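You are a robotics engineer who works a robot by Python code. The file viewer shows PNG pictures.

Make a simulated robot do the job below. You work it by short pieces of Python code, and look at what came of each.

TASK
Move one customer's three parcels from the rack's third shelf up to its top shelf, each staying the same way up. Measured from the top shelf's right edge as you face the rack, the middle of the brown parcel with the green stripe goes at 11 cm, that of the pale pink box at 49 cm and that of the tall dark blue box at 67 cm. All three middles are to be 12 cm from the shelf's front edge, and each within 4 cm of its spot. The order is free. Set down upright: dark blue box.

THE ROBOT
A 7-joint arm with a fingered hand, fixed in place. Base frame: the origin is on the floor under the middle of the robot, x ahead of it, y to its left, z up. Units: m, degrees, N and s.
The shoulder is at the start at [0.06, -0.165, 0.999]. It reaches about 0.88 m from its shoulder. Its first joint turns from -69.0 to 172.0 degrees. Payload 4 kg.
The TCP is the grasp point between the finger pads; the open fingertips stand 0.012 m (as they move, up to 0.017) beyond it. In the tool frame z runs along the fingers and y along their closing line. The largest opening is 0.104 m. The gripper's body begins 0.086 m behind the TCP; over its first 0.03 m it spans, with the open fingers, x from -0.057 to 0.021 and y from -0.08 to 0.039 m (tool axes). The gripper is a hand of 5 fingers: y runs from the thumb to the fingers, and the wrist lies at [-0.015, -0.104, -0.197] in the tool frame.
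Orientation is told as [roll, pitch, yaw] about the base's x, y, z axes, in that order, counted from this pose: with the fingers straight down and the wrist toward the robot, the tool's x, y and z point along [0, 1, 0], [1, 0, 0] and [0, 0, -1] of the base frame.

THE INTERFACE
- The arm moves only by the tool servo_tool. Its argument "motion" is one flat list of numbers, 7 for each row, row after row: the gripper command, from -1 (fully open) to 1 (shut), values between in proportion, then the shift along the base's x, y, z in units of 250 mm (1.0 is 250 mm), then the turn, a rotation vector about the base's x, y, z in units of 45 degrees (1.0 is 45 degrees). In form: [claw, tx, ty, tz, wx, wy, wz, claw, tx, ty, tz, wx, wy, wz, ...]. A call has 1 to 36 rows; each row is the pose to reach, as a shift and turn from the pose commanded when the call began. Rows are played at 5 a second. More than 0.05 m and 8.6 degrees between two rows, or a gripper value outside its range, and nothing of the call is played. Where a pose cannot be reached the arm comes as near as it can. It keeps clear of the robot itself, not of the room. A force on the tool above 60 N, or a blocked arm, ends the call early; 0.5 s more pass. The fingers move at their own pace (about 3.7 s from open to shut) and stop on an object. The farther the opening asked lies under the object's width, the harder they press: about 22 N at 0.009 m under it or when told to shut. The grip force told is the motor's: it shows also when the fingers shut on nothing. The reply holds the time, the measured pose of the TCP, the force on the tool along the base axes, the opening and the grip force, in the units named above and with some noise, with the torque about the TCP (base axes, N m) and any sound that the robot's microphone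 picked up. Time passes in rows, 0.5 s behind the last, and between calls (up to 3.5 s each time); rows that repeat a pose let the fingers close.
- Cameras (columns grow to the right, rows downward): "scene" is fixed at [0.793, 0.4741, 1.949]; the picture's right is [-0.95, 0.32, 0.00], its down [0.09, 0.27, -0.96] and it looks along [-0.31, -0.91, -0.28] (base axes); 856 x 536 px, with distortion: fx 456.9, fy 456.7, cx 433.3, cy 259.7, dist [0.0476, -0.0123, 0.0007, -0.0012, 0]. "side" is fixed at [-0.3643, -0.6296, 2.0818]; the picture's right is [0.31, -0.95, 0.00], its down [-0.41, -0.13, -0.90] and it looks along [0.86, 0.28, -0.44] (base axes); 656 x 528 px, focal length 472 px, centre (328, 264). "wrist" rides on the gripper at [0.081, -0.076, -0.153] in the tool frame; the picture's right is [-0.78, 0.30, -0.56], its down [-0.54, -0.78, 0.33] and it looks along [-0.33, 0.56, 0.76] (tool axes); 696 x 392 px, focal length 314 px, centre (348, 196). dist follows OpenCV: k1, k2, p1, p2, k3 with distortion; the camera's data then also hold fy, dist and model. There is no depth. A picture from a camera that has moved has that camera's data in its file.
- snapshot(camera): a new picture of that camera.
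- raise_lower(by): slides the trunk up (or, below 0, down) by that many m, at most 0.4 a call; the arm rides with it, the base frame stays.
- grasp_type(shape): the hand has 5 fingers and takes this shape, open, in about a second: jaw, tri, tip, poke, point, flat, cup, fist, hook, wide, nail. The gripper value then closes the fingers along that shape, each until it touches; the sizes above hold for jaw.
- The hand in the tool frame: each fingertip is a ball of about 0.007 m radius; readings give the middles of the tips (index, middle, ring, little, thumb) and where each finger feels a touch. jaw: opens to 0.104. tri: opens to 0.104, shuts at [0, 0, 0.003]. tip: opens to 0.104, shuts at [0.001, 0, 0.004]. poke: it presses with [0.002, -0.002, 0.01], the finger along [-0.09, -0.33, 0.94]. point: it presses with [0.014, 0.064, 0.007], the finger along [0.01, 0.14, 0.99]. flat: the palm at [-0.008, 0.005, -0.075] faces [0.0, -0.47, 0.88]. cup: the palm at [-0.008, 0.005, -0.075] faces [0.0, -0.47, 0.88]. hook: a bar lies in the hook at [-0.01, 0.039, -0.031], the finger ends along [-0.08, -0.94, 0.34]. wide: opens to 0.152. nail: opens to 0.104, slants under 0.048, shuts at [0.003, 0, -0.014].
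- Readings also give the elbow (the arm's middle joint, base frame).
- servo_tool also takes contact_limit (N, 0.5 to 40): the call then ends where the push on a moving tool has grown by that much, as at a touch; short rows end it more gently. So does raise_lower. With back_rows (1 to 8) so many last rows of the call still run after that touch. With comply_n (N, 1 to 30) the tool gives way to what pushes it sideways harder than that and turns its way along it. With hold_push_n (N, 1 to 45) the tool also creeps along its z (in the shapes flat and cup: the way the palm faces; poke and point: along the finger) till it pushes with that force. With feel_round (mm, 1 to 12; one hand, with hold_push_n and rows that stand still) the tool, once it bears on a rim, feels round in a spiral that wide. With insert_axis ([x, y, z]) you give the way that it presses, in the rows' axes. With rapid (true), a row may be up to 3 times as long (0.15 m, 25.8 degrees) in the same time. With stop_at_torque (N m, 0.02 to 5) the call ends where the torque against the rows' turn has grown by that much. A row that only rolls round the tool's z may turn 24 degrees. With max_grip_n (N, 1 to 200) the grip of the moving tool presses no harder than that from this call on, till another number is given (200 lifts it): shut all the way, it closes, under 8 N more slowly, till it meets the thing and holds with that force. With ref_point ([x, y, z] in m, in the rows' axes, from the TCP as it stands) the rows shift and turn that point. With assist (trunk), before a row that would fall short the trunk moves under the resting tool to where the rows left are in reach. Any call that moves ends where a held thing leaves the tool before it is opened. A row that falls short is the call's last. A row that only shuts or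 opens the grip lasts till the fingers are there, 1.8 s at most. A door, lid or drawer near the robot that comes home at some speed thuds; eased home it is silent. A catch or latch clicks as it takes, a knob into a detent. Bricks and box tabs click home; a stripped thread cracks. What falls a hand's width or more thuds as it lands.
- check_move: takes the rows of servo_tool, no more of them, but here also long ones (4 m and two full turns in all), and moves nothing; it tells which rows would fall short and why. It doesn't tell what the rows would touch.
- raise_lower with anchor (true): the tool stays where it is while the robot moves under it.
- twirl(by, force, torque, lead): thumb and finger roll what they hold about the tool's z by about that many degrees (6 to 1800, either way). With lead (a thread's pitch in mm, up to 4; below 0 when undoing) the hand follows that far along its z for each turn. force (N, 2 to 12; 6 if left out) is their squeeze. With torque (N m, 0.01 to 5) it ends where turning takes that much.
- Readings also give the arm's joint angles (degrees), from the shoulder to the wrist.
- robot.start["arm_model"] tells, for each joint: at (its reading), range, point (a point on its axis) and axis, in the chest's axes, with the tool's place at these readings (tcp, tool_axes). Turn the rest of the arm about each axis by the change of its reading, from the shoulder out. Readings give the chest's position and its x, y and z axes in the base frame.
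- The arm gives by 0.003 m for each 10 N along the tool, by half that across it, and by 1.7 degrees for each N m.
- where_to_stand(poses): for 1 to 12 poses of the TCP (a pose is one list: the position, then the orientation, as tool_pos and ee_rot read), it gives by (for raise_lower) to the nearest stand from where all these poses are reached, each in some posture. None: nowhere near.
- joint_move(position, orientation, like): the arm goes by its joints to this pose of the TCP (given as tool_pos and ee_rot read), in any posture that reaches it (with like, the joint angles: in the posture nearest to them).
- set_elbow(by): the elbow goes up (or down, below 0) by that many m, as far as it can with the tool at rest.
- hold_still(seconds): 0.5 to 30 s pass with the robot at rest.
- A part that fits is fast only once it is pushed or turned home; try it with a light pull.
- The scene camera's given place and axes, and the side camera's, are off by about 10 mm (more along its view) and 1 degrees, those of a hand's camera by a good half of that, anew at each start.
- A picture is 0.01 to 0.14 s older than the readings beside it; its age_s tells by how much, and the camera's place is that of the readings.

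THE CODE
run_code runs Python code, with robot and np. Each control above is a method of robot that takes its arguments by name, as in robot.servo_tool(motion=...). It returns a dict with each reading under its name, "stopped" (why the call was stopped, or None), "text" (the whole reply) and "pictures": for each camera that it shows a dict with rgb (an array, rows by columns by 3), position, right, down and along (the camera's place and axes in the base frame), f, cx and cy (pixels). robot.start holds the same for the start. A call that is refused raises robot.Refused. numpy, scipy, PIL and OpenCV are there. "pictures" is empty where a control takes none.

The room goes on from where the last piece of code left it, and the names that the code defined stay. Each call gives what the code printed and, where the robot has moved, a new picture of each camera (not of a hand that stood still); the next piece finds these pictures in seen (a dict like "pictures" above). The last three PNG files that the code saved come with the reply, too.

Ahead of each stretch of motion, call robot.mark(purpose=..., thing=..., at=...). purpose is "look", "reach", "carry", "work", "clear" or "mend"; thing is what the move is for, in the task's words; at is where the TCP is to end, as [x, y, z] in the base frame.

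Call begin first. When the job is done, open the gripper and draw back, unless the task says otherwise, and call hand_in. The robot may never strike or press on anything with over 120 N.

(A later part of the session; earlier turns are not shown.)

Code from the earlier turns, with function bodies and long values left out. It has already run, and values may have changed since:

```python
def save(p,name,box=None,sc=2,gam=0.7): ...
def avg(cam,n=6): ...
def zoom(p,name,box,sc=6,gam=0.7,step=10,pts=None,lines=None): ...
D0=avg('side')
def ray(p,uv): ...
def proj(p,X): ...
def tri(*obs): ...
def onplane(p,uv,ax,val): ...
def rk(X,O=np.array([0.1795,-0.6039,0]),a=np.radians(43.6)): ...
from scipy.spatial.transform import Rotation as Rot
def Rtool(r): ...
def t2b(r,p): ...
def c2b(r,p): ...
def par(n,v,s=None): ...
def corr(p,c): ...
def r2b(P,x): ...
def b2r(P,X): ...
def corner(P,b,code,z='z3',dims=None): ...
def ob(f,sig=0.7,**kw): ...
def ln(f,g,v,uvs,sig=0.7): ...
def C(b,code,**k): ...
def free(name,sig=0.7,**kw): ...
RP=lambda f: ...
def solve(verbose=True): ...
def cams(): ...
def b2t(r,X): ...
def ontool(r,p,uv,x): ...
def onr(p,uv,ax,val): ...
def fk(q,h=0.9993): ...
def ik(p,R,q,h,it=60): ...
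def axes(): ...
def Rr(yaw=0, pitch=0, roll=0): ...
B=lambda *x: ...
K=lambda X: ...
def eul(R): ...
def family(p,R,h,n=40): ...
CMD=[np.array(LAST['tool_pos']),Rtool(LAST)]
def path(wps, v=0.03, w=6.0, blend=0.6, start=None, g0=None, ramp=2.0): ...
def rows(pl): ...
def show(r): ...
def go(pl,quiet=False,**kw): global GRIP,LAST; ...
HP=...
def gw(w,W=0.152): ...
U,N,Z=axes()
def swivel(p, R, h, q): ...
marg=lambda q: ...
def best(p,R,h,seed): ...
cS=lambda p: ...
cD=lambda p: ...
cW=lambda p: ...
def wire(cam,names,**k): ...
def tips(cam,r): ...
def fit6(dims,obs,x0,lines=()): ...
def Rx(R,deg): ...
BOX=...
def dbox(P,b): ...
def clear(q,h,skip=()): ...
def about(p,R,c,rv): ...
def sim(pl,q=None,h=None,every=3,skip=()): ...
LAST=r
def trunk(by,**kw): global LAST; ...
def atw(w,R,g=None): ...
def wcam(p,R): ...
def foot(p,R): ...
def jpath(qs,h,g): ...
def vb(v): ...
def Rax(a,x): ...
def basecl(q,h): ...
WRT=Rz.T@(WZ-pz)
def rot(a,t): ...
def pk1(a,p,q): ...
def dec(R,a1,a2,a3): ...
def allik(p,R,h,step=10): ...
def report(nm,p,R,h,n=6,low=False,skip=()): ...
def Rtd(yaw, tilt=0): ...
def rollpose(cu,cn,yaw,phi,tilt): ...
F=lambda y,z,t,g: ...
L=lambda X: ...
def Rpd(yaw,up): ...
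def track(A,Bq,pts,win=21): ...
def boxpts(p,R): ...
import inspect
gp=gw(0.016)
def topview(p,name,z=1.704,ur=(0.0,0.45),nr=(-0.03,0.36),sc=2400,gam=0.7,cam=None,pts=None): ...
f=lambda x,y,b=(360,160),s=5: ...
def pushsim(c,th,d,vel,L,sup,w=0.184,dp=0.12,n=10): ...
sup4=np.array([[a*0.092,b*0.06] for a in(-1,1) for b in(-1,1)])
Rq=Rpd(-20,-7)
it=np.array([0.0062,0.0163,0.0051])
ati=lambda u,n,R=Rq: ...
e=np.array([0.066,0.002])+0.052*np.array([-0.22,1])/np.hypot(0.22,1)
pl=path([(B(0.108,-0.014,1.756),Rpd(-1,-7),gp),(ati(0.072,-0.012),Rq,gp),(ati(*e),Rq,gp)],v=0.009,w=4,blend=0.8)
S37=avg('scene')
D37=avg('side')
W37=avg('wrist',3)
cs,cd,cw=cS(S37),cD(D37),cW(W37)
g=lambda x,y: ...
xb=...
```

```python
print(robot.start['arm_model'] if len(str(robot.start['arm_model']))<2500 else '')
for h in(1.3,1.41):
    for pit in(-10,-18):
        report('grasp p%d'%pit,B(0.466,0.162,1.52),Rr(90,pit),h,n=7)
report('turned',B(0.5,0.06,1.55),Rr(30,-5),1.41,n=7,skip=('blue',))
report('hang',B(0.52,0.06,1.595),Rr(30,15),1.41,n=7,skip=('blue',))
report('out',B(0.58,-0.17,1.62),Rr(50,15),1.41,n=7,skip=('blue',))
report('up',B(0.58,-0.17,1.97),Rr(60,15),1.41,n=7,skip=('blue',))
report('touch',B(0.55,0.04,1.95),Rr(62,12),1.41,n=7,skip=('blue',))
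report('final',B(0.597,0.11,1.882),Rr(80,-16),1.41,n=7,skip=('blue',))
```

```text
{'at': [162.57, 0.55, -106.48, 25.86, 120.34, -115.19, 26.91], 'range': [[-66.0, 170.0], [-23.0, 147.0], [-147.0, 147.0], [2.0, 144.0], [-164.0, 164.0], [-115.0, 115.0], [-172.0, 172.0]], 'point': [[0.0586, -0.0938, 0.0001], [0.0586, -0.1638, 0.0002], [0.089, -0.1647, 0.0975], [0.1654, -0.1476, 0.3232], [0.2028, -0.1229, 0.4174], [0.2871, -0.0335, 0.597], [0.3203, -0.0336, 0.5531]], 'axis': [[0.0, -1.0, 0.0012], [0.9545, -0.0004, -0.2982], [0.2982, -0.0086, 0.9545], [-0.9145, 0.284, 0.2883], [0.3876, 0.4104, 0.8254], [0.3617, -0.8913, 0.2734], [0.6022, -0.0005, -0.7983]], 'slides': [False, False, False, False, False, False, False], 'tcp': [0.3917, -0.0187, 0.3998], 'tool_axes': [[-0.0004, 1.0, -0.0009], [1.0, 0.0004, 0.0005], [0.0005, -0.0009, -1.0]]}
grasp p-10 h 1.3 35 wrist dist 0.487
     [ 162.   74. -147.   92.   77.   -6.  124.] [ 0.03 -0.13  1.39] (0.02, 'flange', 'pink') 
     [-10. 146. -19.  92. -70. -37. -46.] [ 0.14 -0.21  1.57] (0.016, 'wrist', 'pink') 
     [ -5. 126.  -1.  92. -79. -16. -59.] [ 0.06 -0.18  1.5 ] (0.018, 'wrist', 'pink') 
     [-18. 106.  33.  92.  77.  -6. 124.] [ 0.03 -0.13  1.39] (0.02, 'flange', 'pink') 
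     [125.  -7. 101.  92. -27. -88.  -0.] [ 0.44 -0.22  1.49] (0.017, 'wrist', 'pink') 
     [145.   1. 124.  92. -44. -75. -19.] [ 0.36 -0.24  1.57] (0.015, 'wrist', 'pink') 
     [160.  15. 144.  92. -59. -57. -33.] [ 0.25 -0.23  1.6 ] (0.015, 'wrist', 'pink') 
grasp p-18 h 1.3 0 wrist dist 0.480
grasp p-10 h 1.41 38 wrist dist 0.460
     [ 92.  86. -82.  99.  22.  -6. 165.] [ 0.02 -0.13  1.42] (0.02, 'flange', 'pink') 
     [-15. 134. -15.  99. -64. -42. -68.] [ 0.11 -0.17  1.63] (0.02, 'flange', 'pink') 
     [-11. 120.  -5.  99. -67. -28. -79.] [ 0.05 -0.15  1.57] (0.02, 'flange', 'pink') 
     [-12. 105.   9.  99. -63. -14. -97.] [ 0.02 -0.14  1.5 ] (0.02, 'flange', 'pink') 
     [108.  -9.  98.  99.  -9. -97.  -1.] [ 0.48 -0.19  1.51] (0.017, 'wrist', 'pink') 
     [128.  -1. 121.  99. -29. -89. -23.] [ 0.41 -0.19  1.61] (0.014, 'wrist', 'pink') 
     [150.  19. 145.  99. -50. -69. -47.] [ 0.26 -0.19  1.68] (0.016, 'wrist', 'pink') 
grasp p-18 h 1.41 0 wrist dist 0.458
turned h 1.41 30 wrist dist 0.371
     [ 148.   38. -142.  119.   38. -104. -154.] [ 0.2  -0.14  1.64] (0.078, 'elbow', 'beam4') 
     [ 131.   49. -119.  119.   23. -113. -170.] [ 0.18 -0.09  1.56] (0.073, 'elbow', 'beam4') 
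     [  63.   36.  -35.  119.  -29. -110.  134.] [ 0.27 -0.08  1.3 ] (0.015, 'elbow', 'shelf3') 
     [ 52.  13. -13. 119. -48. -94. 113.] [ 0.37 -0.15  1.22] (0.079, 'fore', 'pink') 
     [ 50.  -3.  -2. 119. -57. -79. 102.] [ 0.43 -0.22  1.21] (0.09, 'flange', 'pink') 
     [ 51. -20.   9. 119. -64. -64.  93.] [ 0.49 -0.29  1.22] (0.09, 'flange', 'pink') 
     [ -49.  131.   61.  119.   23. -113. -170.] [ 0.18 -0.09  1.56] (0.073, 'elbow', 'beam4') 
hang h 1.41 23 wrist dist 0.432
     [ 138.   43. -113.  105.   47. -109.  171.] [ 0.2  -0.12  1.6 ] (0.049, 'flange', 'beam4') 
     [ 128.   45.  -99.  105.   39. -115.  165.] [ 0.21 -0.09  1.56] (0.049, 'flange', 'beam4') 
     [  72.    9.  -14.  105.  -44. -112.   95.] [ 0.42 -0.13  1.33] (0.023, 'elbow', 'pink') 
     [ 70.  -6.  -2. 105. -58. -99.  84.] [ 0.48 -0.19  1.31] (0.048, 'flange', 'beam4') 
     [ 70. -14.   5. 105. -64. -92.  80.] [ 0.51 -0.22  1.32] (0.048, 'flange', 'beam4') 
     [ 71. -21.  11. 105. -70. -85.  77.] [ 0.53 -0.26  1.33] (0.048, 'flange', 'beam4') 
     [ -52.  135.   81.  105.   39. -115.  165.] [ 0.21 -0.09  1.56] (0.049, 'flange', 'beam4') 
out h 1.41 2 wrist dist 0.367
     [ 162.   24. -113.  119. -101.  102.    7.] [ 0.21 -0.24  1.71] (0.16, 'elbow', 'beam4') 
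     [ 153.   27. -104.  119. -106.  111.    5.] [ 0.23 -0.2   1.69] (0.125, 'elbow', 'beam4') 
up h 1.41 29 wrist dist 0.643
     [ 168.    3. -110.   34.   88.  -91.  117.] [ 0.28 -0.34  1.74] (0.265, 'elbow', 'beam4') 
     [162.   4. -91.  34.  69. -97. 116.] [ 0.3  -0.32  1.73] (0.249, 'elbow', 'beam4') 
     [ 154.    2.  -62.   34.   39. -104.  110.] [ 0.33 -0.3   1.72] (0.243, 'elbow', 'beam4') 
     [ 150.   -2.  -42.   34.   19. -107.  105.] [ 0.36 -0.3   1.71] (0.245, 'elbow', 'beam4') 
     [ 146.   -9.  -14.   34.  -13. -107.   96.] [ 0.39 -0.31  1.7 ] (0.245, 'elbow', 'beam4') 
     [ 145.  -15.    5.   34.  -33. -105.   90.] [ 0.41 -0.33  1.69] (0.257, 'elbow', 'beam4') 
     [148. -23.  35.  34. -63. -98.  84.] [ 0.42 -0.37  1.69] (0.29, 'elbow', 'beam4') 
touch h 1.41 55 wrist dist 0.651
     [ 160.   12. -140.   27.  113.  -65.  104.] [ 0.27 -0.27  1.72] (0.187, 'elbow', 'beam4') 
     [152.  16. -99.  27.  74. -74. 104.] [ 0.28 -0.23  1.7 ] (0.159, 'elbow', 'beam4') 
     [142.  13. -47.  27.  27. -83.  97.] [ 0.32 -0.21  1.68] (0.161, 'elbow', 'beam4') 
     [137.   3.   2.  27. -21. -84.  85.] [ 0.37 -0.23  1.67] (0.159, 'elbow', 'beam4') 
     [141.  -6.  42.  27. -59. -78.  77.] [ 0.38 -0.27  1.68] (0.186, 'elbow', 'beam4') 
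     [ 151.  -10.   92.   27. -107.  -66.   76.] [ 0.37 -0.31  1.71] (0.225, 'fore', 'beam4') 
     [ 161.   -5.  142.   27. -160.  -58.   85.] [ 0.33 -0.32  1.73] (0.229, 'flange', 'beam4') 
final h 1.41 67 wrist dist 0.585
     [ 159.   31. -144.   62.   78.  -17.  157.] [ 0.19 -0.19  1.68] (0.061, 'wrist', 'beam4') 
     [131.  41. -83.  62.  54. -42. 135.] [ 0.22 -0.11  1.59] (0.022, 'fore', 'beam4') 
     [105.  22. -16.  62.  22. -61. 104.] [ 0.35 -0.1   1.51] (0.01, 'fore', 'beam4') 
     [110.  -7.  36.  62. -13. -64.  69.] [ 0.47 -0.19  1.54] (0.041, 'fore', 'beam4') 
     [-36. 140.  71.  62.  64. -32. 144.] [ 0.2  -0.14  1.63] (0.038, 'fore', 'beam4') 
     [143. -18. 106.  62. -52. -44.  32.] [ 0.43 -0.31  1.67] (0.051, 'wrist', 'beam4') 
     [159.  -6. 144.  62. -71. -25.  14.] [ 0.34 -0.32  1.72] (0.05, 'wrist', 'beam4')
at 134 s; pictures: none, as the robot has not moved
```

```python
def lst(p,R,h,skip=(),step=10):
    for q in allik(p,R,h,step):
        if q[5]<0 and q[1]<100: print('  ',np.round(q),np.round(K(fk(q,h)[2][3]),2),clear(q,h,skip))
for h in(1.25,1.33,1.41):
    print(h); lst(B(0.466,0.162,1.517),Rr(90,-13),h)
print('hang'); lst(B(0.56,0.045,1.595),Rr(88,20),1.41,skip=('blue',))
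print('out'); lst(B(0.6,-0.13,1.62),Rr(88,20),1.41,skip=('blue',))
```

```text
'pink')
   [ 161.   71. -142.   88.   87.   -7.  118.] [ 0.04 -0.13  1.36] (0.009, 'flange', 'pink')
   [ 142.   76. -117.   88.   83.  -14.  115.] [ 0.04 -0.12  1.33] (0.009, 'flange', 'pink')
   [114.  77. -83.  88.  80. -21. 111.] [ 0.06 -0.1   1.29] (0.002, 'fore', 'shelf3')
   [ 89.  74. -51.  88.  76. -28. 108.] [ 0.07 -0.09  1.26] (-0.014, 'fore', 'shelf3')
   [ 75.  69. -30.  88.  72. -35. 104.] [ 0.1  -0.08  1.23] (-0.026, 'fore', 'shelf3')
   [ 68.  63. -17.  88.  68. -42. 100.] [ 0.12 -0.07  1.21] (-0.032, 'fore', 'shelf3')
   [ 66.  56.  -7.  88.  64. -48.  96.] [ 0.16 -0.07  1.19] (-0.037, 'fore', 'shelf3')
   [ 65.  49.   1.  88.  60. -55.  92.] [ 0.19 -0.07  1.18] (-0.04, 'fore', 'shelf3')
1.33
   [ 50.  40.  16.  95.  57. -56.  84.] [ 0.22 -0.09  1.18] (-0.034, 'fore', 'shelf3')
   [ 53.  33.  21.  95.  53. -62.  79.] [ 0.25 -0.09  1.18] (-0.033, 'fore', 'shelf3')
   [ 56.  27.  26.  95.  49. -68.  74.] [ 0.29 -0.1   1.18] (-0.031, 'fore', 'shelf3')
   [ 60.  20.  32.  95.  44. -74.  68.] [ 0.33 -0.11  1.19] (-0.027, 'fore', 'shelf3')
   [ 64.  15.  38.  95.  39. -79.  62.] [ 0.37 -0.11  1.2 ] (-0.03, 'fore', 'pink')
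   [ 69.   9.  44.  95.  33. -83.  56.] [ 0.4  -0.12  1.22] (-0.04, 'fore', 'pink')
   [ 74.   4.  50.  95.  27. -87.  49.] [ 0.43 -0.13  1.25] (-0.04, 'fore', 'pink')
   [ 80.  -0.  57.  95.  21. -90.  42.] [ 0.45 -0.15  1.28] (-0.04, 'fore', 'pink')
   [ 86.  -4.  64.  95.  14. -93.  35.] [ 0.47 -0.16  1.32] (-0.04, 'fore', 'pink')
   [ 93.  -6.  71.  95.   7. -94.  28.] [ 0.48 -0.17  1.35] (-0.037, 'fore', 'pink')
   [100.  -8.  79.  95.   0. -94.  20.] [ 0.48 -0.18  1.39] (-0.025, 'fore', 'pink')
   [107.  -9.  87.  95.  -7. -94.  12.] [ 0.48 -0.19  1.43] (-0.009, 'fore', 'pink')
   [114.  -9.  95.  95. -14. -93.   5.] [ 0.47 -0.2   1.47] (0.003, 'fore', 'pink')
   [122.  -8. 103.  95. -20. -90.  -2.] [ 0.45 -0.21  1.5 ] (0.007, 'wrist', 'pink')
   [128.  -6. 111.  95. -27. -87.  -9.] [ 0.43 -0.21  1.54] (0.006, 'wrist', 'pink')
   [135.  -3. 119.  95. -33. -84. -16.] [ 0.4  -0.22  1.56] (0.005, 'wrist', 'pink')
   [141.   1. 126.  95. -38. -79. -22.] [ 0.37 -0.22  1.59] (0.005, 'wrist', 'pink')
   [147.   6. 132.  95. -44. -74. -28.] [ 0.33 -0.22  1.6 ] (0.004, 'wrist', 'pink')
   [152.  11. 139.  95. -48. -69. -34.] [ 0.29 -0.22  1.62] (0.004, 'wrist', 'pink')
   [156.  16. 144.  95. -53. -63. -39.] [ 0.25 -0.22  1.62] (0.004, 'wrist', 'pink')
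   [ 127.   82. -110.   95.   54.   -8.  139.] [ 0.03 -0.12  1.36] (0.009, 'flange', 'pink')
   [-53.  98.  70.  95.  54.  -8. 139.] [ 0.03 -0.12  1.36] (0.009, 'flange', 'pink')
   [ 77.  81. -53.  95.  66. -15. 120.] [ 0.04 -0.11  1.33] (0.009, 'flange', 'pink')
   [ 55.  75. -24.  95.  68. -22. 111.] [ 0.06 -0.1   1.29] (0.002, 'fore', 'shelf3')
   [ 48.  68. -11.  95.  68. -29. 104.] [ 0.08 -0.1   1.26] (-0.013, 'fore', 'shelf3')
   [ 46.  61.  -2.  95.  66. -36.  99.] [ 0.11 -0.09  1.23] (-0.022, 'fore', 'shelf3')
   [ 46.  54.   5.  95.  63. -43.  94.] [ 0.14 -0.09  1.21] (-0.027, 'fore', 'shelf3')
   [ 48.  47.  10.  95.  60. -50.  89.] [ 0.18 -0.09  1.19] (-0.033, 'fore', 'shelf3')
1.41
   [ 36.  37.  21.  99.  60. -50.  78.] [ 0.2  -0.12  1.21] (-0.017, 'fore', 'shelf3')
   [ 40.  30.  26.  99.  57. -56.  73.] [ 0.24 -0.13  1.2 ] (-0.016, 'fore', 'shelf3')
   [ 44.  23.  31.  99.  53. -63.  68.] [ 0.28 -0.13  1.2 ] (-0.014, 'fore', 'shelf3')
   [ 48.  17.  36.  99.  49. -69.  62.] [ 0.32 -0.14  1.21] (-0.011, 'fore', 'pink')
   [ 53.  12.  42.  99.  45. -75.  57.] [ 0.36 -0.14  1.22] (-0.028, 'fore', 'pink')
   [ 58.   6.  48.  99.  40. -80.  51.] [ 0.4  -0.15  1.25] (-0.04, 'fore', 'pink')
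   [ 64.   2.  54.  99.  35. -85.  45.] [ 0.43 -0.16  1.27] (-0.04, 'fore', 'pink')
   [ 70.  -2.  61.  99.  29. -89.  38.] [ 0.45 -0.16  1.3 ] (-0.04, 'fore', 'pink')
   [ 77.  -5.  68.  99.  22. -92.  31.] [ 0.47 -0.17  1.34] (-0.04, 'fore', 'pink')
   [ 84.  -8.  76.  99.  16. -95.  23.] [ 0.48 -0.17  1.38] (-0.03, 'fore', 'pink')
   [ 91.  -9.  83.  99.   9. -96.  16.] [ 0.49 -0.18  1.42] (-0.014, 'fore', 'pink')
   [ 99.  -9.  91.  99.   2. -97.   8.] [ 0.49 -0.18  1.46] (0.001, 'fore', 'pink')
   [106.  -9.  99.  99.  -6. -97.   0.] [ 0.48 -0.19  1.5 ] (0.008, 'wrist', 'pink')
   [113.  -7. 107.  99. -13. -96.  -8.] [ 0.46 -0.19  1.54] (0.006, 'wrist', 'pink')
   [120.  -4. 115.  99. -19. -93. -15.] [ 0.44 -0.19  1.58] (0.005, 'wrist', 'pink')
   [127.  -1. 122.  99. -26. -90. -22.] [ 0.41 -0.19  1.61] (0.005, 'wrist', 'pink')
   [133.   3. 128.  99. -32. -87. -29.] [ 0.38 -0.19  1.63] (0.004, 'wrist', 'pink')
   [139.   8. 134.  99. -38. -82. -36.] [ 0.35 -0.19  1.65] (0.004, 'wrist', 'pink')
   [144.  14. 140.  99. -43. -77. -42.] [ 0.31 -0.19  1.67] (0.005, 'wrist', 'pink')
   [148.  19. 146.  99. -47. -71. -48.] [ 0.27 -0.18  1.67] (0.005, 'wrist', 'pink')
   [ -29.   98.   31.   99.  -54.  -11. -112.] [ 0.02 -0.13  1.45] (0.009, 'flange', 'pink')
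   [  81.   86.  -72.   99.  -15.   -6. -157.] [ 0.02 -0.13  1.41] (0.009, 'flange', 'pink')
   [ 36.  80. -21.  99.  42.  -8. 139.] [ 0.03 -0.12  1.37] (0.009, 'flange', 'pink')
   [ 29.  73.  -7.  99.  61. -14. 114.] [ 0.04 -0.12  1.33] (0.009, 'flange', 'pink')
   [ 28.  66.   1.  99.  65. -21. 102.] [ 0.06 -0.12  1.3 ] (0.008, 'fore', 'shelf3')
   [ 29.  58.   7.  99.  66. -29.  95.] [ 0.09 -0.12  1.26] (-0.003, 'fore', 'shelf3')
   [ 31.  51.  12.  99.  65. -36.  89.] [ 0.12 -0.12  1.24] (-0.01, 'fore', 'shelf3')
   [ 33.  44.  17.  99.  63. -43.  83.] [ 0.16 -0.12  1.22] (-0.015, 'fore', 'shelf3')
hang
   [  72.   21.    6.  105.   26. -104.   78.] [ 0.36 -0.09  1.33] (-0.013, 'flange', 'beam4')
   [  73.   13.   12.  105.   18. -107.   70.] [ 0.39 -0.11  1.33] (-0.013, 'flange', 'beam4')
   [  75.    6.   18.  105.   10. -109.   62.] [ 0.43 -0.13  1.34] (-0.013, 'flange', 'beam4')
   [  77.   -1.   24.  105.    1. -110.   53.] [ 0.46 -0.16  1.35] (-0.013, 'flange', 'beam4')
   [  81.   -8.   31.  105.   -7. -109.   45.] [ 0.49 -0.18  1.37] (-0.013, 'flange', 'beam4')
   [  85.  -15.   38.  105.  -16. -108.   36.] [ 0.51 -0.21  1.4 ] (-0.013, 'flange', 'beam4')
   [  91.  -20.   46.  105.  -24. -105.   28.] [ 0.53 -0.24  1.43] (-0.013, 'flange', 'beam4')
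   [161. -18. 137. 105. -71. -49. -19.] [ 0.38 -0.38  1.72] (-0.013, 'flange', 'beam4')
   [166. -12. 145. 105. -75. -42. -22.] [ 0.34 -0.37  1.73] (-0.013, 'flange', 'beam4')
   [ 163.   60. -139.  105.   76.  -39.  127.] [ 0.07 -0.15  1.58] (-0.013, 'flange', 'beam4')
   [ 150.   65. -121.  105.   72.  -47.  124.] [ 0.08 -0.12  1.54] (-0.013, 'flange', 'beam4')
   [132.  68. -98. 105.  69. -55. 120.] [ 0.09 -0.1   1.51] (-0.013, 'flange', 'beam4')
   [112.  67. -73. 105.  65. -62. 116.] [ 0.11 -0.08  1.47] (-0.013, 'flange', 'beam4')
   [ 95.  63. -52. 105.  61. -69. 112.] [ 0.13 -0.07  1.44] (-0.013, 'flange', 'beam4')
   [ 84.  58. -36. 105.  56. -76. 108.] [ 0.16 -0.06  1.41] (-0.013, 'flange', 'beam4')
   [ 78.  51. -24. 105.  51. -83. 103.] [ 0.2  -0.06  1.38] (-0.013, 'flange', 'beam4')
   [ 74.  44. -15. 105.  46. -89.  98.] [ 0.23 -0.06  1.36] (-0.013, 'flange', 'beam4')
   [ 72.  36.  -7. 105.  40. -95.  92.] [ 0.27 -0.07  1.34] (-0.013, 'flange', 'beam4')
   [  71.   29.   -1.  105.   33. -100.   85.] [ 0.31 -0.08  1.33] (-0.013, 'flange', 'beam4')
out
   [ 160.   51. -117.  121.   72.  -62.  151.] [ 0.11 -0.16  1.62] (0.093, 'elbow', 'beam4')
   [ 147.   54. -102.  121.   69.  -70.  148.] [ 0.13 -0.13  1.59] (0.082, 'elbow', 'beam4')
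   [133.  54. -85. 121.  66. -78. 144.] [ 0.15 -0.1   1.56] (0.083, 'elbow', 'beam4')
   [119.  52. -68. 121.  62. -86. 140.] [ 0.18 -0.08  1.53] (0.086, 'elbow', 'beam4')
   [108.  48. -54. 121.  57. -94. 136.] [ 0.21 -0.07  1.49] (0.06, 'elbow', 'pink')
   [  99.   42.  -42.  121.   52. -101.  131.] [ 0.25 -0.06  1.46] (0.014, 'elbow', 'pink')
   [  92.   36.  -33.  121.   46. -108.  125.] [ 0.29 -0.06  1.44] (-0.018, 'elbow', 'pink')
   [  87.   28.  -25.  121.   39. -114.  117.] [ 0.33 -0.07  1.41] (-0.018, 'elbow', 'pink')
at 134 s; pictures: none, as the robot has not moved
```

```python
cs=cS(S37);cd=cD(D0)
fs=lambda x,y:f(x,y,(270,310)); fd=lambda x,y:f(x,y,(270,230))
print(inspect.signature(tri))
print('nb TFR',onr(cs,fs(617,783),2,1.393),onr(cd,fd(80,428),2,1.393),'BFR',onr(cd,fd(88,508),2,1.34),onr(cs,fs(625,915),2,1.34),'TBR',onr(cs,fs(75,596),2,1.393))
print('nb right edge',onr(cs,fs(440,713),2,1.393),onr(cs,fs(168,618),2,1.393))
print('blue BFR',onr(cs,fs(680,568),2,1.34),onr(cd,fd(350,641),2,1.34),'BFL',onr(cd,fd(206,478),2,1.34))
xbl=fit6((0.17,0.126,0.2),[(cs,'BFR',fs(680,568)),(cs,'TFR',fs(672,147)),(cs,'TFL',fs(429,347)),(cd,'BFR',fd(351,643)),(cd,'BFL',fd(206,478))],[0.537,0.162,1.44],lines=[(cs,'TBL','BBL',fs(163,500)),(cs,'TBL','BBL',fs(167,610)),(cd,'TBR','BBR',fd(556,510)),(cd,'TBR','BBR',fd(554,570)),(cd,'TFR','BFR',fd(350,320)),(cd,'TFL','BFL',fd(202,190))])
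xp=fit6((0.086,0.136,0.077),[(cs,'TBL',fs(711,367)),(cs,'TBR',fs(792,279)),(cs,'TFR',fs(1075,339)),(cs,'TFL',fs(1012,441)),(cs,'BFL',fs(1007,607)),(cs,'BFR',fs(1071,492)),(cs,'BBL',fs(712,526))],[0.375,0.036,1.378])
zoom(S37,'a.png',(150,400,450,536),sc=4,gam=0.5,step=20)
```

```text
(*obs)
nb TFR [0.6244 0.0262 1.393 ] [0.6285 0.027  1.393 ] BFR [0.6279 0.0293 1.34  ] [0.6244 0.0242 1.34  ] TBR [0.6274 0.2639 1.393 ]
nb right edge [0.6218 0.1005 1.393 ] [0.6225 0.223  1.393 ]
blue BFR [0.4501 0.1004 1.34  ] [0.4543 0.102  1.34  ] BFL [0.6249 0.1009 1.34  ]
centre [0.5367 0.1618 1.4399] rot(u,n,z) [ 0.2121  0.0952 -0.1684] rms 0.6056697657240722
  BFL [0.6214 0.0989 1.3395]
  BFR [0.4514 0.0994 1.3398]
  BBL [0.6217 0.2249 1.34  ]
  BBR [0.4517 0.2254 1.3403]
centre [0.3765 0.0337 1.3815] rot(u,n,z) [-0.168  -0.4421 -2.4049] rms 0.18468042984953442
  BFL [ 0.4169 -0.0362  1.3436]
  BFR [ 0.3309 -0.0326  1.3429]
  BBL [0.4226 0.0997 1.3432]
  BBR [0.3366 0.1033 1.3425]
at 134 s; pictures: a.png
```

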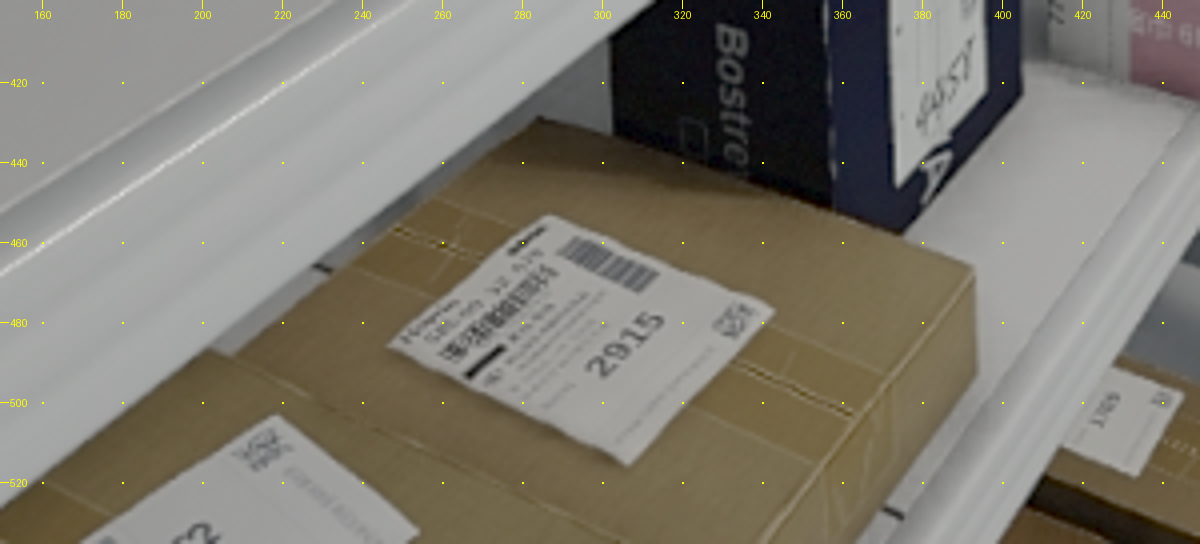

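```python
BOX['pink']=([0.331,-0.036,1.34],[0.423,0.103,1.419]); BOX['nb']=([0.625,0.024,1.34],[0.95,0.27,1.394])
BOX['shelf4']=([0,0,1.668],[1.4,0.5,1.702])
for h in(1.139,1.2,1.25):
    print(h)
    for q in allik(B(0.466,0.162,1.518),Rr(90,-12),h):
        if q[1]>55: print('  ',np.round(q),np.round(K(fk(q,h)[2][3]),2),clear(q,h,('pink',)))
wp=[(B(0.09,-0.06,1.76),Rpd(-15,-7),gw(0.03)),(B(0.25,-0.12,1.63),Rr(30,-8,-50),gw(0.08)),(B(0.38,-0.02,1.55),Rr(70,-12,-10),gw(0.13)),(B(0.42,0.12,1.53),Rr(88,-12,0),-1),(B(0.436,0.162,1.52),Rr(90,-12),-1),(B(0.466,0.162,1.518),Rr(90,-12),-1)]
pl=path(wp,v=0.03,w=6.5);print(len(pl))
for h in(1.139,1.25):
    q0,e=ik(CMD[0],CMD[1],LAST['joint angles'],h); print(h); sim(pl,q0,h)
```

```text
-0.15  1.37] (0.048, 'fore', 'shelf3')
   [ -11.  119.   26.   81.  -40.    7. -105.] [ 0.05 -0.15  1.37] (0.048, 'fore', 'shelf3')
   [ 161.   66. -139.   81.  110.  -12.   98.] [ 0.05 -0.14  1.34] (0.031, 'fore', 'shelf3')
   [-19. 114.  41.  81. 110. -12.  98.] [ 0.05 -0.14  1.34] (0.031, 'fore', 'shelf3')
   [ 161.   66. -139.   81.  -70.   12.  -82.] [ 0.05 -0.14  1.34] (0.031, 'fore', 'shelf3')
   [-19. 114.  41.  81. -70.  12. -82.] [ 0.05 -0.14  1.34] (0.031, 'fore', 'shelf3')
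   [ 147.   70. -119.   81.   97.  -19.  104.] [ 0.06 -0.12  1.31] (0.014, 'fore', 'shelf3')
   [-33. 110.  61.  81.  97. -19. 104.] [ 0.06 -0.12  1.31] (0.014, 'fore', 'shelf3')
   [ 147.   70. -119.   81.  -83.   19.  -76.] [ 0.06 -0.12  1.31] (0.014, 'fore', 'shelf3')
   [-33. 110.  61.  81. -83.  19. -76.] [ 0.06 -0.12  1.31] (0.014, 'fore', 'shelf3')
   [128.  72. -93.  81.  89. -26. 105.] [ 0.07 -0.1   1.28] (-0.002, 'fore', 'shelf3')
   [-52. 108.  87.  81.  89. -26. 105.] [ 0.07 -0.1   1.28] (-0.002, 'fore', 'shelf3')
   [128.  72. -93.  81. -91.  26. -75.] [ 0.07 -0.1   1.28] (-0.002, 'fore', 'shelf3')
   [-52. 108.  87.  81. -91.  26. -75.] [ 0.07 -0.1   1.28] (-0.002, 'fore', 'shelf3')
   [109.  71. -67.  81.  82. -32. 104.] [ 0.09 -0.09  1.25] (-0.017, 'fore', 'shelf3')
   [109.  71. -67.  81. -98.  32. -76.] [ 0.09 -0.09  1.25] (-0.017, 'fore', 'shelf3')
   [ 94.  67. -45.  81.  77. -39. 102.] [ 0.11 -0.08  1.23] (-0.029, 'fore', 'shelf3')
   [  94.   67.  -45.   81. -103.   39.  -78.] [ 0.11 -0.08  1.23] (-0.029, 'fore', 'shelf3')
   [ 85.  62. -29.  81.  71. -45.  99.] [ 0.13 -0.07  1.2 ] (-0.035, 'fore', 'shelf3')
   [  85.   62.  -29.   81. -109.   45.  -81.] [ 0.13 -0.07  1.2 ] (-0.035, 'fore', 'shelf3')
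   [ 80.  56. -17.  81.  66. -52.  95.] [ 0.16 -0.06  1.19] (-0.038, 'fore', 'shelf3')
   [  80.   56.  -17.   81. -114.   52.  -85.] [ 0.16 -0.06  1.19] (-0.038, 'fore', 'shelf3')
1.25
   [ -6. 141. -11.  88. -78. -28. -42.] [ 0.11 -0.21  1.51] (0.066, 'wrist', 'shelf3')
   [ -6. 141. -11.  88. 102.  28. 138.] [ 0.11 -0.21  1.51] (0.069, 'cam', 'beam4')
   [ -5. 135.  -5.  88. -82. -21. -45.] [ 0.08 -0.2   1.49] (0.067, 'wrist', 'shelf3')
   [ -5. 135.  -5.  88.  98.  21. 135.] [ 0.08 -0.2   1.49] (0.069, 'cam', 'beam4')
   [ -5. 128.   2.  88. -87. -14. -47.] [ 0.06 -0.18  1.46] (0.068, 'wrist', 'shelf3')
   [ -5. 128.   2.  88.  93.  14. 133.] [ 0.06 -0.18  1.46] (0.069, 'cam', 'beam4')
   [ -6. 121.  11.  88. -95.  -6. -46.] [ 0.05 -0.17  1.43] (0.068, 'wrist', 'shelf3')
   [ -6. 121.  11.  88.  85.   6. 134.] [ 0.05 -0.17  1.43] (0.069, 'cam', 'beam4')
   [-10. 115.  22.  88. 138.  -1.  74.] [ 0.04 -0.15  1.4 ] (0.059, 'fore', 'shelf3')
   [ -10.  115.   22.   88.  -42.    1. -106.] [ 0.04 -0.15  1.4 ] (0.059, 'fore', 'shelf3')
   [ 161.   71. -143.   88.   93.   -8.  112.] [ 0.04 -0.13  1.36] (0.041, 'fore', 'shelf3')
   [-19. 109.  37.  88.  93.  -8. 112.] [ 0.04 -0.13  1.36] (0.041, 'fore', 'shelf3')
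   [ 161.   71. -143.   88.  -87.    8.  -68.] [ 0.04 -0.13  1.36] (0.041, 'fore', 'shelf3')
   [-19. 109.  37.  88. -87.   8. -68.] [ 0.04 -0.13  1.36] (0.041, 'fore', 'shelf3')
   [ 143.   75. -118.   88.   86.  -15.  112.] [ 0.04 -0.12  1.33] (0.023, 'fore', 'shelf3')
   [-37. 105.  62.  88.  86. -15. 112.] [ 0.04 -0.12  1.33] (0.023, 'fore', 'shelf3')
   [ 143.   75. -118.   88.  -94.   15.  -68.] [ 0.04 -0.12  1.33] (0.023, 'fore', 'shelf3')
   [-37. 105.  62.  88. -94.  15. -68.] [ 0.04 -0.12  1.33] (0.023, 'fore', 'shelf3')
   [116.  77. -84.  88.  81. -22. 110.] [ 0.06 -0.1   1.29] (0.004, 'fore', 'shelf3')
   [-64. 103.  96.  88.  81. -22. 110.] [ 0.06 -0.1   1.29] (0.004, 'fore', 'shelf3')
   [116.  77. -84.  88. -99.  22. -71.] [ 0.06 -0.1   1.29] (0.004, 'fore', 'shelf3')
   [-64. 103.  96.  88. -99.  22. -71.] [ 0.06 -0.1   1.29] (0.004, 'fore', 'shelf3')
   [ 91.  74. -52.  88.  77. -29. 106.] [ 0.07 -0.09  1.26] (-0.011, 'fore', 'shelf3')
   [  91.   74.  -52.   88. -103.   29.  -74.] [ 0.07 -0.09  1.26] (-0.011, 'fore', 'shelf3')
   [ 76.  69. -31.  88.  73. -36. 103.] [ 0.1  -0.08  1.24] (-0.025, 'fore', 'shelf3')
   [  76.   69.  -31.   88. -107.   36.  -77.] [ 0.1  -0.08  1.24] (-0.025, 'fore', 'shelf3')
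   [ 70.  63. -18.  88.  69. -43.  99.] [ 0.12 -0.07  1.21] (-0.032, 'fore', 'shelf3')
   [  70.   63.  -18.   88. -111.   43.  -81.] [ 0.12 -0.07  1.21] (-0.032, 'fore', 'shelf3')
   [ 67.  56.  -8.  88.  64. -49.  95.] [ 0.16 -0.07  1.19] (-0.035, 'fore', 'shelf3')
   [  67.   56.   -8.   88. -116.   49.  -85.] [ 0.16 -0.07  1.19] (-0.035, 'fore', 'shelf3')
32
1.139
0 [152.  48. -51.  58.   3. -64.  -3.] e0.0001 tcp [0.054 0.037 1.756] elb [ 0.12 -0.15  1.36] (0.058, 'flange', 'beam4') (0.0, 'beam4')
3 [155.  46. -50.  68.   5. -77.  -4.] e0.0000 tcp [ 0.083 -0.039  1.759] elb [ 0.13 -0.16  1.37] (0.106, 'elbow', 'shelf3') (0.055, 'beam4')
6 [149.  47. -45.  82.   8. -88.  10.] e0.0000 tcp [ 0.129 -0.075  1.728] elb [ 0.13 -0.15  1.35] (0.09, 'elbow', 'shelf3') (0.089, 'beam4')
9 [140.  50. -37.  96.  10. -96.  30.] e0.0000 tcp [ 0.179 -0.094  1.687] elb [ 0.14 -0.12  1.33] (0.064, 'elbow', 'shelf3') (0.1, 'beam4')
12 [ 128.   50.  -29.  110.   11. -100.   51.] e0.0000 tcp [ 0.23  -0.112  1.646] elb [ 0.16 -0.1   1.29] (0.042, 'elbow', 'shelf3') (0.088, 'beam4')
15 [ 118.   48.  -22.  115.   12. -103.   68.] e0.0000 tcp [ 0.275 -0.1    1.614] elb [ 0.19 -0.08  1.27] (0.03, 'elbow', 'shelf3') (0.055, 'beam4')
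18 [ 109.   44.  -13.  115.   16. -104.   81.] e0.0000 tcp [ 0.317 -0.068  1.589] elb [ 0.22 -0.07  1.24] (0.035, 'elbow', 'shelf3') (0.022, 'beam4')
21 [  99.   39.   -4.  113.   21. -102.   92.] e0.0000 tcp [ 0.359 -0.036  1.563] elb [ 0.26 -0.06  1.2 ] (0.056, 'elbow', 'shelf3') (0.058, 'beam4')
24 [ 91.  35.   6. 105.  28. -94.  93.] e0.0000 tcp [0.392 0.022 1.544] elb [ 0.28 -0.06  1.17] (0.045, 'fore', 'shelf3') (0.051, 'pink')
27 [ 91.  33.  11.  86.  38. -84.  85.] e0.0000 tcp [0.417 0.107 1.532] elb [ 0.29 -0.06  1.16] (-0.008, 'fore', 'shelf3') (0.035, 'pink')
30 [ 92.  31.  11.  72.  41. -75.  77.] e0.0000 tcp [0.459 0.161 1.519] elb [ 0.3  -0.07  1.17] (-0.04, 'fore', 'shelf3') (0.016, 'blue')
31 [ 92.  30.  11.  71.  40. -75.  77.] e0.0001 tcp [0.466 0.162 1.518] elb [ 0.31 -0.07  1.17] (-0.04, 'fore', 'shelf3') (0.017, 'blue')
1.25
0 [137.  68. -48.  89.   9. -74.   6.] e0.0001 tcp [0.054 0.037 1.756] elb [ 0.07 -0.12  1.36] (0.052, 'elbow', 'shelf3') (0.0, 'beam4')
3 [142.  64. -47.  97.  12. -87.   4.] e0.0000 tcp [ 0.083 -0.039  1.759] elb [ 0.08 -0.12  1.39] (0.067, 'elbow', 'shelf3') (0.055, 'beam4')
6 [138.  64. -42. 108.  15. -97.  19.] e0.0000 tcp [ 0.129 -0.075  1.728] elb [ 0.08 -0.12  1.38] (0.059, 'elbow', 'shelf3') (0.089, 'beam4')
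9 [ 129.   67.  -35.  120.   20. -101.   43.] e0.0000 tcp [ 0.179 -0.094  1.687] elb [ 0.08 -0.11  1.35] (0.043, 'elbow', 'shelf3') (0.1, 'beam4')
12 [ 117.   71.  -29.  132.   22. -102.   69.] e0.0000 tcp [ 0.23  -0.112  1.646] elb [ 0.07 -0.1   1.32] (0.035, 'elbow', 'shelf3') (0.088, 'beam4')
15 [ 106.   72.  -24.  136.   26. -101.   91.] e0.0000 tcp [ 0.275 -0.1    1.614] elb [ 0.07 -0.1   1.3 ] (0.031, 'elbow', 'shelf3') (0.055, 'beam4')
18 [ 92.  75. -17. 135.  33. -94. 110.] e0.0000 tcp [ 0.317 -0.068  1.589] elb [ 0.06 -0.1   1.27] (0.036, 'elbow', 'shelf3') (0.022, 'beam4')
21 [ 73.  79.  -9. 132.  39. -79. 129.] e0.0000 tcp [ 0.359 -0.036  1.563] elb [ 0.04 -0.11  1.25] (0.058, 'elbow', 'shelf3') (0.058, 'beam4')
24 [ 53.  82.   1. 122.  46. -58. 134.] e0.0000 tcp [0.392 0.022 1.544] elb [ 0.02 -0.12  1.24] (0.052, 'flange', 'pink') (0.051, 'pink')
27 [ 60.  74.  -9. 102.  65. -45. 113.] e0.0001 tcp [0.417 0.107 1.532] elb [ 0.06 -0.1   1.22] (0.014, 'fore', 'shelf3') (0.035, 'pink')
30 [ 69.  63. -16.  88.  69. -43.  99.] e0.0000 tcp [0.459 0.161 1.519] elb [ 0.12 -0.07  1.21] (-0.031, 'fore', 'shelf3') (0.016, 'blue')
31 [ 69.  62. -17.  88.  68. -43.  99.] e0.0001 tcp [0.466 0.162 1.518] elb [ 0.13 -0.07  1.21] (-0.032, 'fore', 'shelf3') (0.017, 'blue')
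at 134 s; pictures: none, as the robot has not moved
```

```python
def opts(p,R,h,skip=(),zmin=1.28,step=10):
    return [q for q in allik(p,R,h,step) if q[0]>60 and q[5]<0 and q[2]<0 and K(fk(q,h)[2][3])[2]>zmin]
for h in(1.139,1.2):
    print(h)
    for nm,p in(('grasp',B(0.466,0.162,1.518)),('pre',B(0.40,0.06,1.54))):
        for q in opts(p,Rr(90,-12),h): print('  ',nm,np.round(q),np.round(K(fk(q,h)[2][3]),2),clear(q,h,('pink',)))
def jsim(q0,q1,h,n=10,skip=()):
    for t in np.linspace(0,1,n+1):
        q=q0+(q1-q0)*t; p,R,pts,_=fk(q,h); P=np.array([K(p+R@x) for x in HP[:6]])
        print(' %.1f'%t,np.round(K(p),3),'elb',np.round(K(pts[3]),2),clear(q,h,skip),sorted((round(float(dbox(P,b).min()),3),n) for n,b in BOX.items() if n not in skip)[0])
h=1.139
qa,e=ik(B(0.1,-0.13,1.74),Rr(-5,5,-85),LAST['joint angles'],h); print(qa)
O=opts(B(0.40,0.06,1.54),Rr(90,-12),h); qb=max(O,key=lambda q:K(fk(q,h)[2][3])[2]); jsim(qa,qb,h)
```

```text
1.139
   grasp [ 160.   60. -135.   71.  124.  -18.   87.] [ 0.08 -0.14  1.31] (0.021, 'fore', 'shelf3')
   grasp [ 150.   63. -119.   71.  109.  -24.   95.] [ 0.08 -0.12  1.28] (0.006, 'fore', 'shelf3')
1.2
   grasp [ 161.   66. -139.   81.  110.  -12.   98.] [ 0.05 -0.14  1.34] (0.031, 'fore', 'shelf3')
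   grasp [ 147.   70. -119.   81.   97.  -19.  104.] [ 0.06 -0.12  1.31] (0.014, 'fore', 'shelf3')
[157.1076  45.1342 -45.4499  80.6922  10.9567 -91.3921   0.5293]
Traceback (most recent call last):
  File "code69", line 13, in <module>
    O=opts(B(0.40,0.06,1.54),Rr(90,-12),h); qb=max(O,key=lambda q:K(fk(q,h)[2][3])[2]); jsim(qa,qb,h)
                                               ~~~^^^^^^^^^^^^^^^^^^^^^^^^^^^^^^^^^^^^
ValueError: max() iterable argument is empty
at 134 s; pictures: none, as the robot has not moved
```

```python
aa,bb,ph=0.014,0.022,12
def boxpts(n=25):
    c=np.array([[x,y,z] for x in(bb-0.2,bb) for y in(-0.063,0.063) for z in(-aa,0.17-aa)]); t=np.linspace(0,1,n)[:,None]
    return np.vstack([c[i]+(c[j]-c[i])*t for i in range(8) for j in range(i+1,8) if (c[i]!=c[j]).sum()==1])
def edgepts(b,n=25):
    c=np.array([[b[i][0],b[j][1],b[k][2]] for i in(0,1) for j in(0,1) for k in(0,1)]); t=np.linspace(0,1,n)[:,None]
    return np.vstack([c[i]+(c[j]-c[i])*t for i in range(8) for j in range(i+1,8) if (c[i]!=c[j]).sum()==1])
MK=np.stack([U,N,Z])
def sdb(P,lo,hi):
    d=np.maximum(np.array(lo)-P,P-np.array(hi)); return np.linalg.norm(np.maximum(d,0),axis=-1)+np.minimum(d.max(-1),0)
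def hz(th): return (0.2-bb)*np.cos(np.radians(th))+(0.17-aa)*np.sin(np.radians(th))
def bp(u,n,psi,th,lift=0,z0=1.34): return B(u,n,z0+hz(th)+lift),Rr(psi,th-ph)
a7=np.array([0,0.602,0.798]); an=np.linspace(0,2*np.pi,16,endpoint=False)
ring=lambda c,r:c+r*(np.cos(an)[:,None]*[1,0,0]+np.sin(an)[:,None]*np.cross(a7,[1,0,0]))
HS=np.vstack([ring(WRT+a7*s,0.04) for s in(0.03,0.055,0.08)]+[np.array([[x,y,z] for x in(0.024,-0.058) for y,z in((-0.07,-0.1),(-0.03,-0.129),(0.0,-0.11),(0.035,-0.075),(0.06,-0.045))])])
def bclear(p,R,names=('pink','nb','beam4','shelf4'),rel=None):
    Rb=R@Rot.from_rotvec([0,-np.radians(ph if rel is None else rel),0]).as_matrix()
    k=K(p); M=MK@Rb; P=k+boxpts()@M.T; o={}
    for nme in names:
        b=BOX[nme]; d=sdb(P,*b).min()
        if nme in('pink','nb','phone'): d=min(d,sdb((edgepts(b)-k)@M,[bb-0.2,-0.063,-aa],[bb,0.063,0.17-aa]).min())
        o[nme]=round(float(d),3)
    Mh=MK@R; H=k+HS@Mh.T; cam=k+Mh@[0.084,-0.081,-0.16]; w=k+Mh@WRT
    o['hand']=min((round(float(min(sdb(H,*BOX[x]).min(),sdb(cam,*BOX[x])-0.025,sdb(w,*BOX[x])-0.047)),3),x) for x in names)
    return o
print(np.allclose(Rr(70,10)@Rot.from_rotvec([0,-np.radians(12),0]).as_matrix(),Rr(70,22)))
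def mc(o): return min([v if k!='hand' else v[0] for k,v in o.items()])
for psi in(90,80,70,60,45):
    print('psi',psi)
    for th in(3,10,17,24,30,36):
        s=''
        for n in(0.16,0.14,0.12,0.10,0.08,0.06,0.04,0.02):
            best=max((mc(bclear(*bp(u,n,psi,th))),u) for u in np.arange(0.43,0.60,0.004))
            s+=' n%.2f:%3d@%.3f'%(n,best[0]*1000,best[1])
        print('  th%2d'%th,s)
```

```text
True
psi 90
  th 3  n0.16: 14@0.462 n0.14: 14@0.462 n0.12: 14@0.462 n0.10: 14@0.462 n0.08: 14@0.462 n0.06: 14@0.462 n0.04: 14@0.462 n0.02: 14@0.462
  th10  n0.16: 11@0.482 n0.14: 11@0.482 n0.12:  7@0.486 n0.10:  5@0.486 n0.08:  5@0.486 n0.06: 11@0.482 n0.04: 11@0.482 n0.02: 11@0.482
  th17  n0.16:-10@0.522 n0.14:-10@0.522 n0.12:-16@0.526 n0.10:-27@0.538 n0.08:-24@0.534 n0.06: -4@0.514 n0.04: 10@0.498 n0.02: 10@0.498
  th24  n0.16:-38@0.598 n0.14:-38@0.598 n0.12:-38@0.598 n0.10:-38@0.598 n0.08:-24@0.554 n0.06: -4@0.534 n0.04: 10@0.518 n0.02: 10@0.518
  th30  n0.16:-26@0.578 n0.14:-26@0.578 n0.12:-26@0.578 n0.10:-26@0.578 n0.08:-24@0.574 n0.06: -4@0.550 n0.04: 12@0.534 n0.02: 12@0.534
  th36  n0.16:-21@0.590 n0.14:-37@0.598 n0.12:-38@0.598 n0.10:-37@0.598 n0.08:-21@0.590 n0.06: -6@0.570 n0.04:  1@0.562 n0.02:  9@0.550
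psi 80
  th 3  n0.16: 13@0.454 n0.14: 13@0.454 n0.12: 10@0.454 n0.10:  9@0.458 n0.08:  7@0.458 n0.06:  5@0.462 n0.04:  5@0.462 n0.02:  8@0.466
  th10  n0.16: 11@0.470 n0.14:  5@0.478 n0.12:  5@0.478 n0.10:  6@0.478 n0.08:  5@0.478 n0.06:  2@0.482 n0.04:  4@0.482 n0.02:  5@0.486
  th17  n0.16:-10@0.514 n0.14:-21@0.526 n0.12:-27@0.534 n0.10:-19@0.522 n0.08:  1@0.502 n0.06:  1@0.502 n0.04:  4@0.502 n0.02:  4@0.506
  th24  n0.16:-38@0.598 n0.14:-38@0.598 n0.12:-39@0.598 n0.10:-21@0.546 n0.08: -1@0.522 n0.06:  1@0.522 n0.04:  4@0.522 n0.02:  4@0.526
  th30  n0.16:-26@0.570 n0.14:-26@0.570 n0.12:-26@0.570 n0.10:-23@0.566 n0.08: -3@0.542 n0.06:  5@0.534 n0.04:  5@0.538 n0.02:  7@0.538
  th36  n0.16:-38@0.598 n0.14:-38@0.598 n0.12:-29@0.594 n0.10:-11@0.570 n0.08: -6@0.562 n0.06:  1@0.554 n0.04:  8@0.550 n0.02:  9@0.550
psi 70
  th 3  n0.16: 17@0.446 n0.14: 13@0.450 n0.12:  9@0.454 n0.10:  5@0.458 n0.08:  2@0.458 n0.06: -1@0.462 n0.04: -3@0.466 n0.02:  0@0.466
  th10  n0.16:  5@0.474 n0.14:  5@0.474 n0.12:  5@0.474 n0.10:  2@0.474 n0.08:  0@0.478 n0.06: -3@0.482 n0.04: -4@0.486 n0.02: -1@0.486
  th17  n0.16:-23@0.526 n0.14:-27@0.530 n0.12:-17@0.518 n0.10:  0@0.498 n0.08: -2@0.498 n0.06: -4@0.502 n0.04: -4@0.502 n0.02:  0@0.506
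  th24  n0.16:-38@0.598 n0.14:-39@0.598 n0.12:-21@0.542 n0.10: -1@0.514 n0.08: -3@0.518 n0.06: -4@0.522 n0.04: -3@0.522 n0.02:  0@0.526
  th30  n0.16:-26@0.570 n0.14:-26@0.570 n0.12:-26@0.570 n0.10: -6@0.538 n0.08:  1@0.530 n0.06:  1@0.530 n0.04:  2@0.534 n0.02:  4@0.538
  th36  n0.16:-38@0.598 n0.14:-23@0.582 n0.12:-11@0.566 n0.10: -4@0.550 n0.08:  1@0.542 n0.06:  5@0.538 n0.04:  9@0.542 n0.02: 12@0.546
psi 60
  th 3  n0.16: 15@0.438 n0.14: 15@0.446 n0.12: 10@0.454 n0.10:  6@0.458 n0.08: -1@0.462 n0.06: -5@0.470 n0.04: -5@0.470 n0.02: -5@0.470
  th10  n0.16:  5@0.474 n0.14:  7@0.470 n0.12:  6@0.474 n0.10:  1@0.478 n0.08: -4@0.482 n0.06: -7@0.486 n0.04: -7@0.486 n0.02: -7@0.486
  th17  n0.16:-27@0.534 n0.14:-19@0.518 n0.12:  1@0.494 n0.10: -1@0.498 n0.08: -6@0.502 n0.06: -8@0.506 n0.04: -7@0.506 n0.02: -7@0.506
  th24  n0.16:-38@0.598 n0.14:-25@0.550 n0.12: -5@0.518 n0.10: -3@0.518 n0.08: -7@0.522 n0.06: -7@0.522 n0.04: -7@0.522 n0.02: -6@0.526
  th30  n0.16:-26@0.566 n0.14:-26@0.566 n0.12:-12@0.546 n0.10: -2@0.530 n0.08: -2@0.530 n0.06: -2@0.530 n0.04: -2@0.530 n0.02:  1@0.534
  th36  n0.16:-22@0.578 n0.14:-11@0.558 n0.12: -8@0.554 n0.10: -1@0.542 n0.08:  1@0.538 n0.06:  3@0.538 n0.04:  5@0.538 n0.02:  8@0.546
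psi 45
  th 3  n0.16: 16@0.458 n0.14: 22@0.450 n0.12: 14@0.458 n0.10:  5@0.470 n0.08: -3@0.478 n0.06: -6@0.478 n0.04: -6@0.478 n0.02: -6@0.478
  th10  n0.16:  8@0.478 n0.14: 15@0.470 n0.12:  6@0.478 n0.10: -2@0.490 n0.08: -5@0.494 n0.06: -5@0.494 n0.04: -5@0.494 n0.02: -5@0.494
  th17  n0.16:-20@0.522 n0.14:  0@0.498 n0.12:  0@0.498 n0.10: -5@0.506 n0.08: -7@0.510 n0.06: -7@0.510 n0.04: -7@0.510 n0.02: -7@0.510
  th24  n0.16:-29@0.558 n0.14: -9@0.526 n0.12: -4@0.518 n0.10: -6@0.522 n0.08: -6@0.522 n0.06: -6@0.522 n0.04: -6@0.522 n0.02: -6@0.522
  th30  n0.16:-26@0.566 n0.14:-18@0.554 n0.12: -2@0.526 n0.10: -2@0.526 n0.08: -3@0.530 n0.06: -2@0.526 n0.04: -3@0.530 n0.02: -1@0.526
  th36  n0.16:-11@0.554 n0.14: -9@0.550 n0.12: -3@0.542 n0.10:  1@0.534 n0.08:  3@0.534 n0.06:  3@0.534 n0.04:  3@0.534 n0.02:  4@0.534
at 134 s; pictures: none, as the robot has not moved
```

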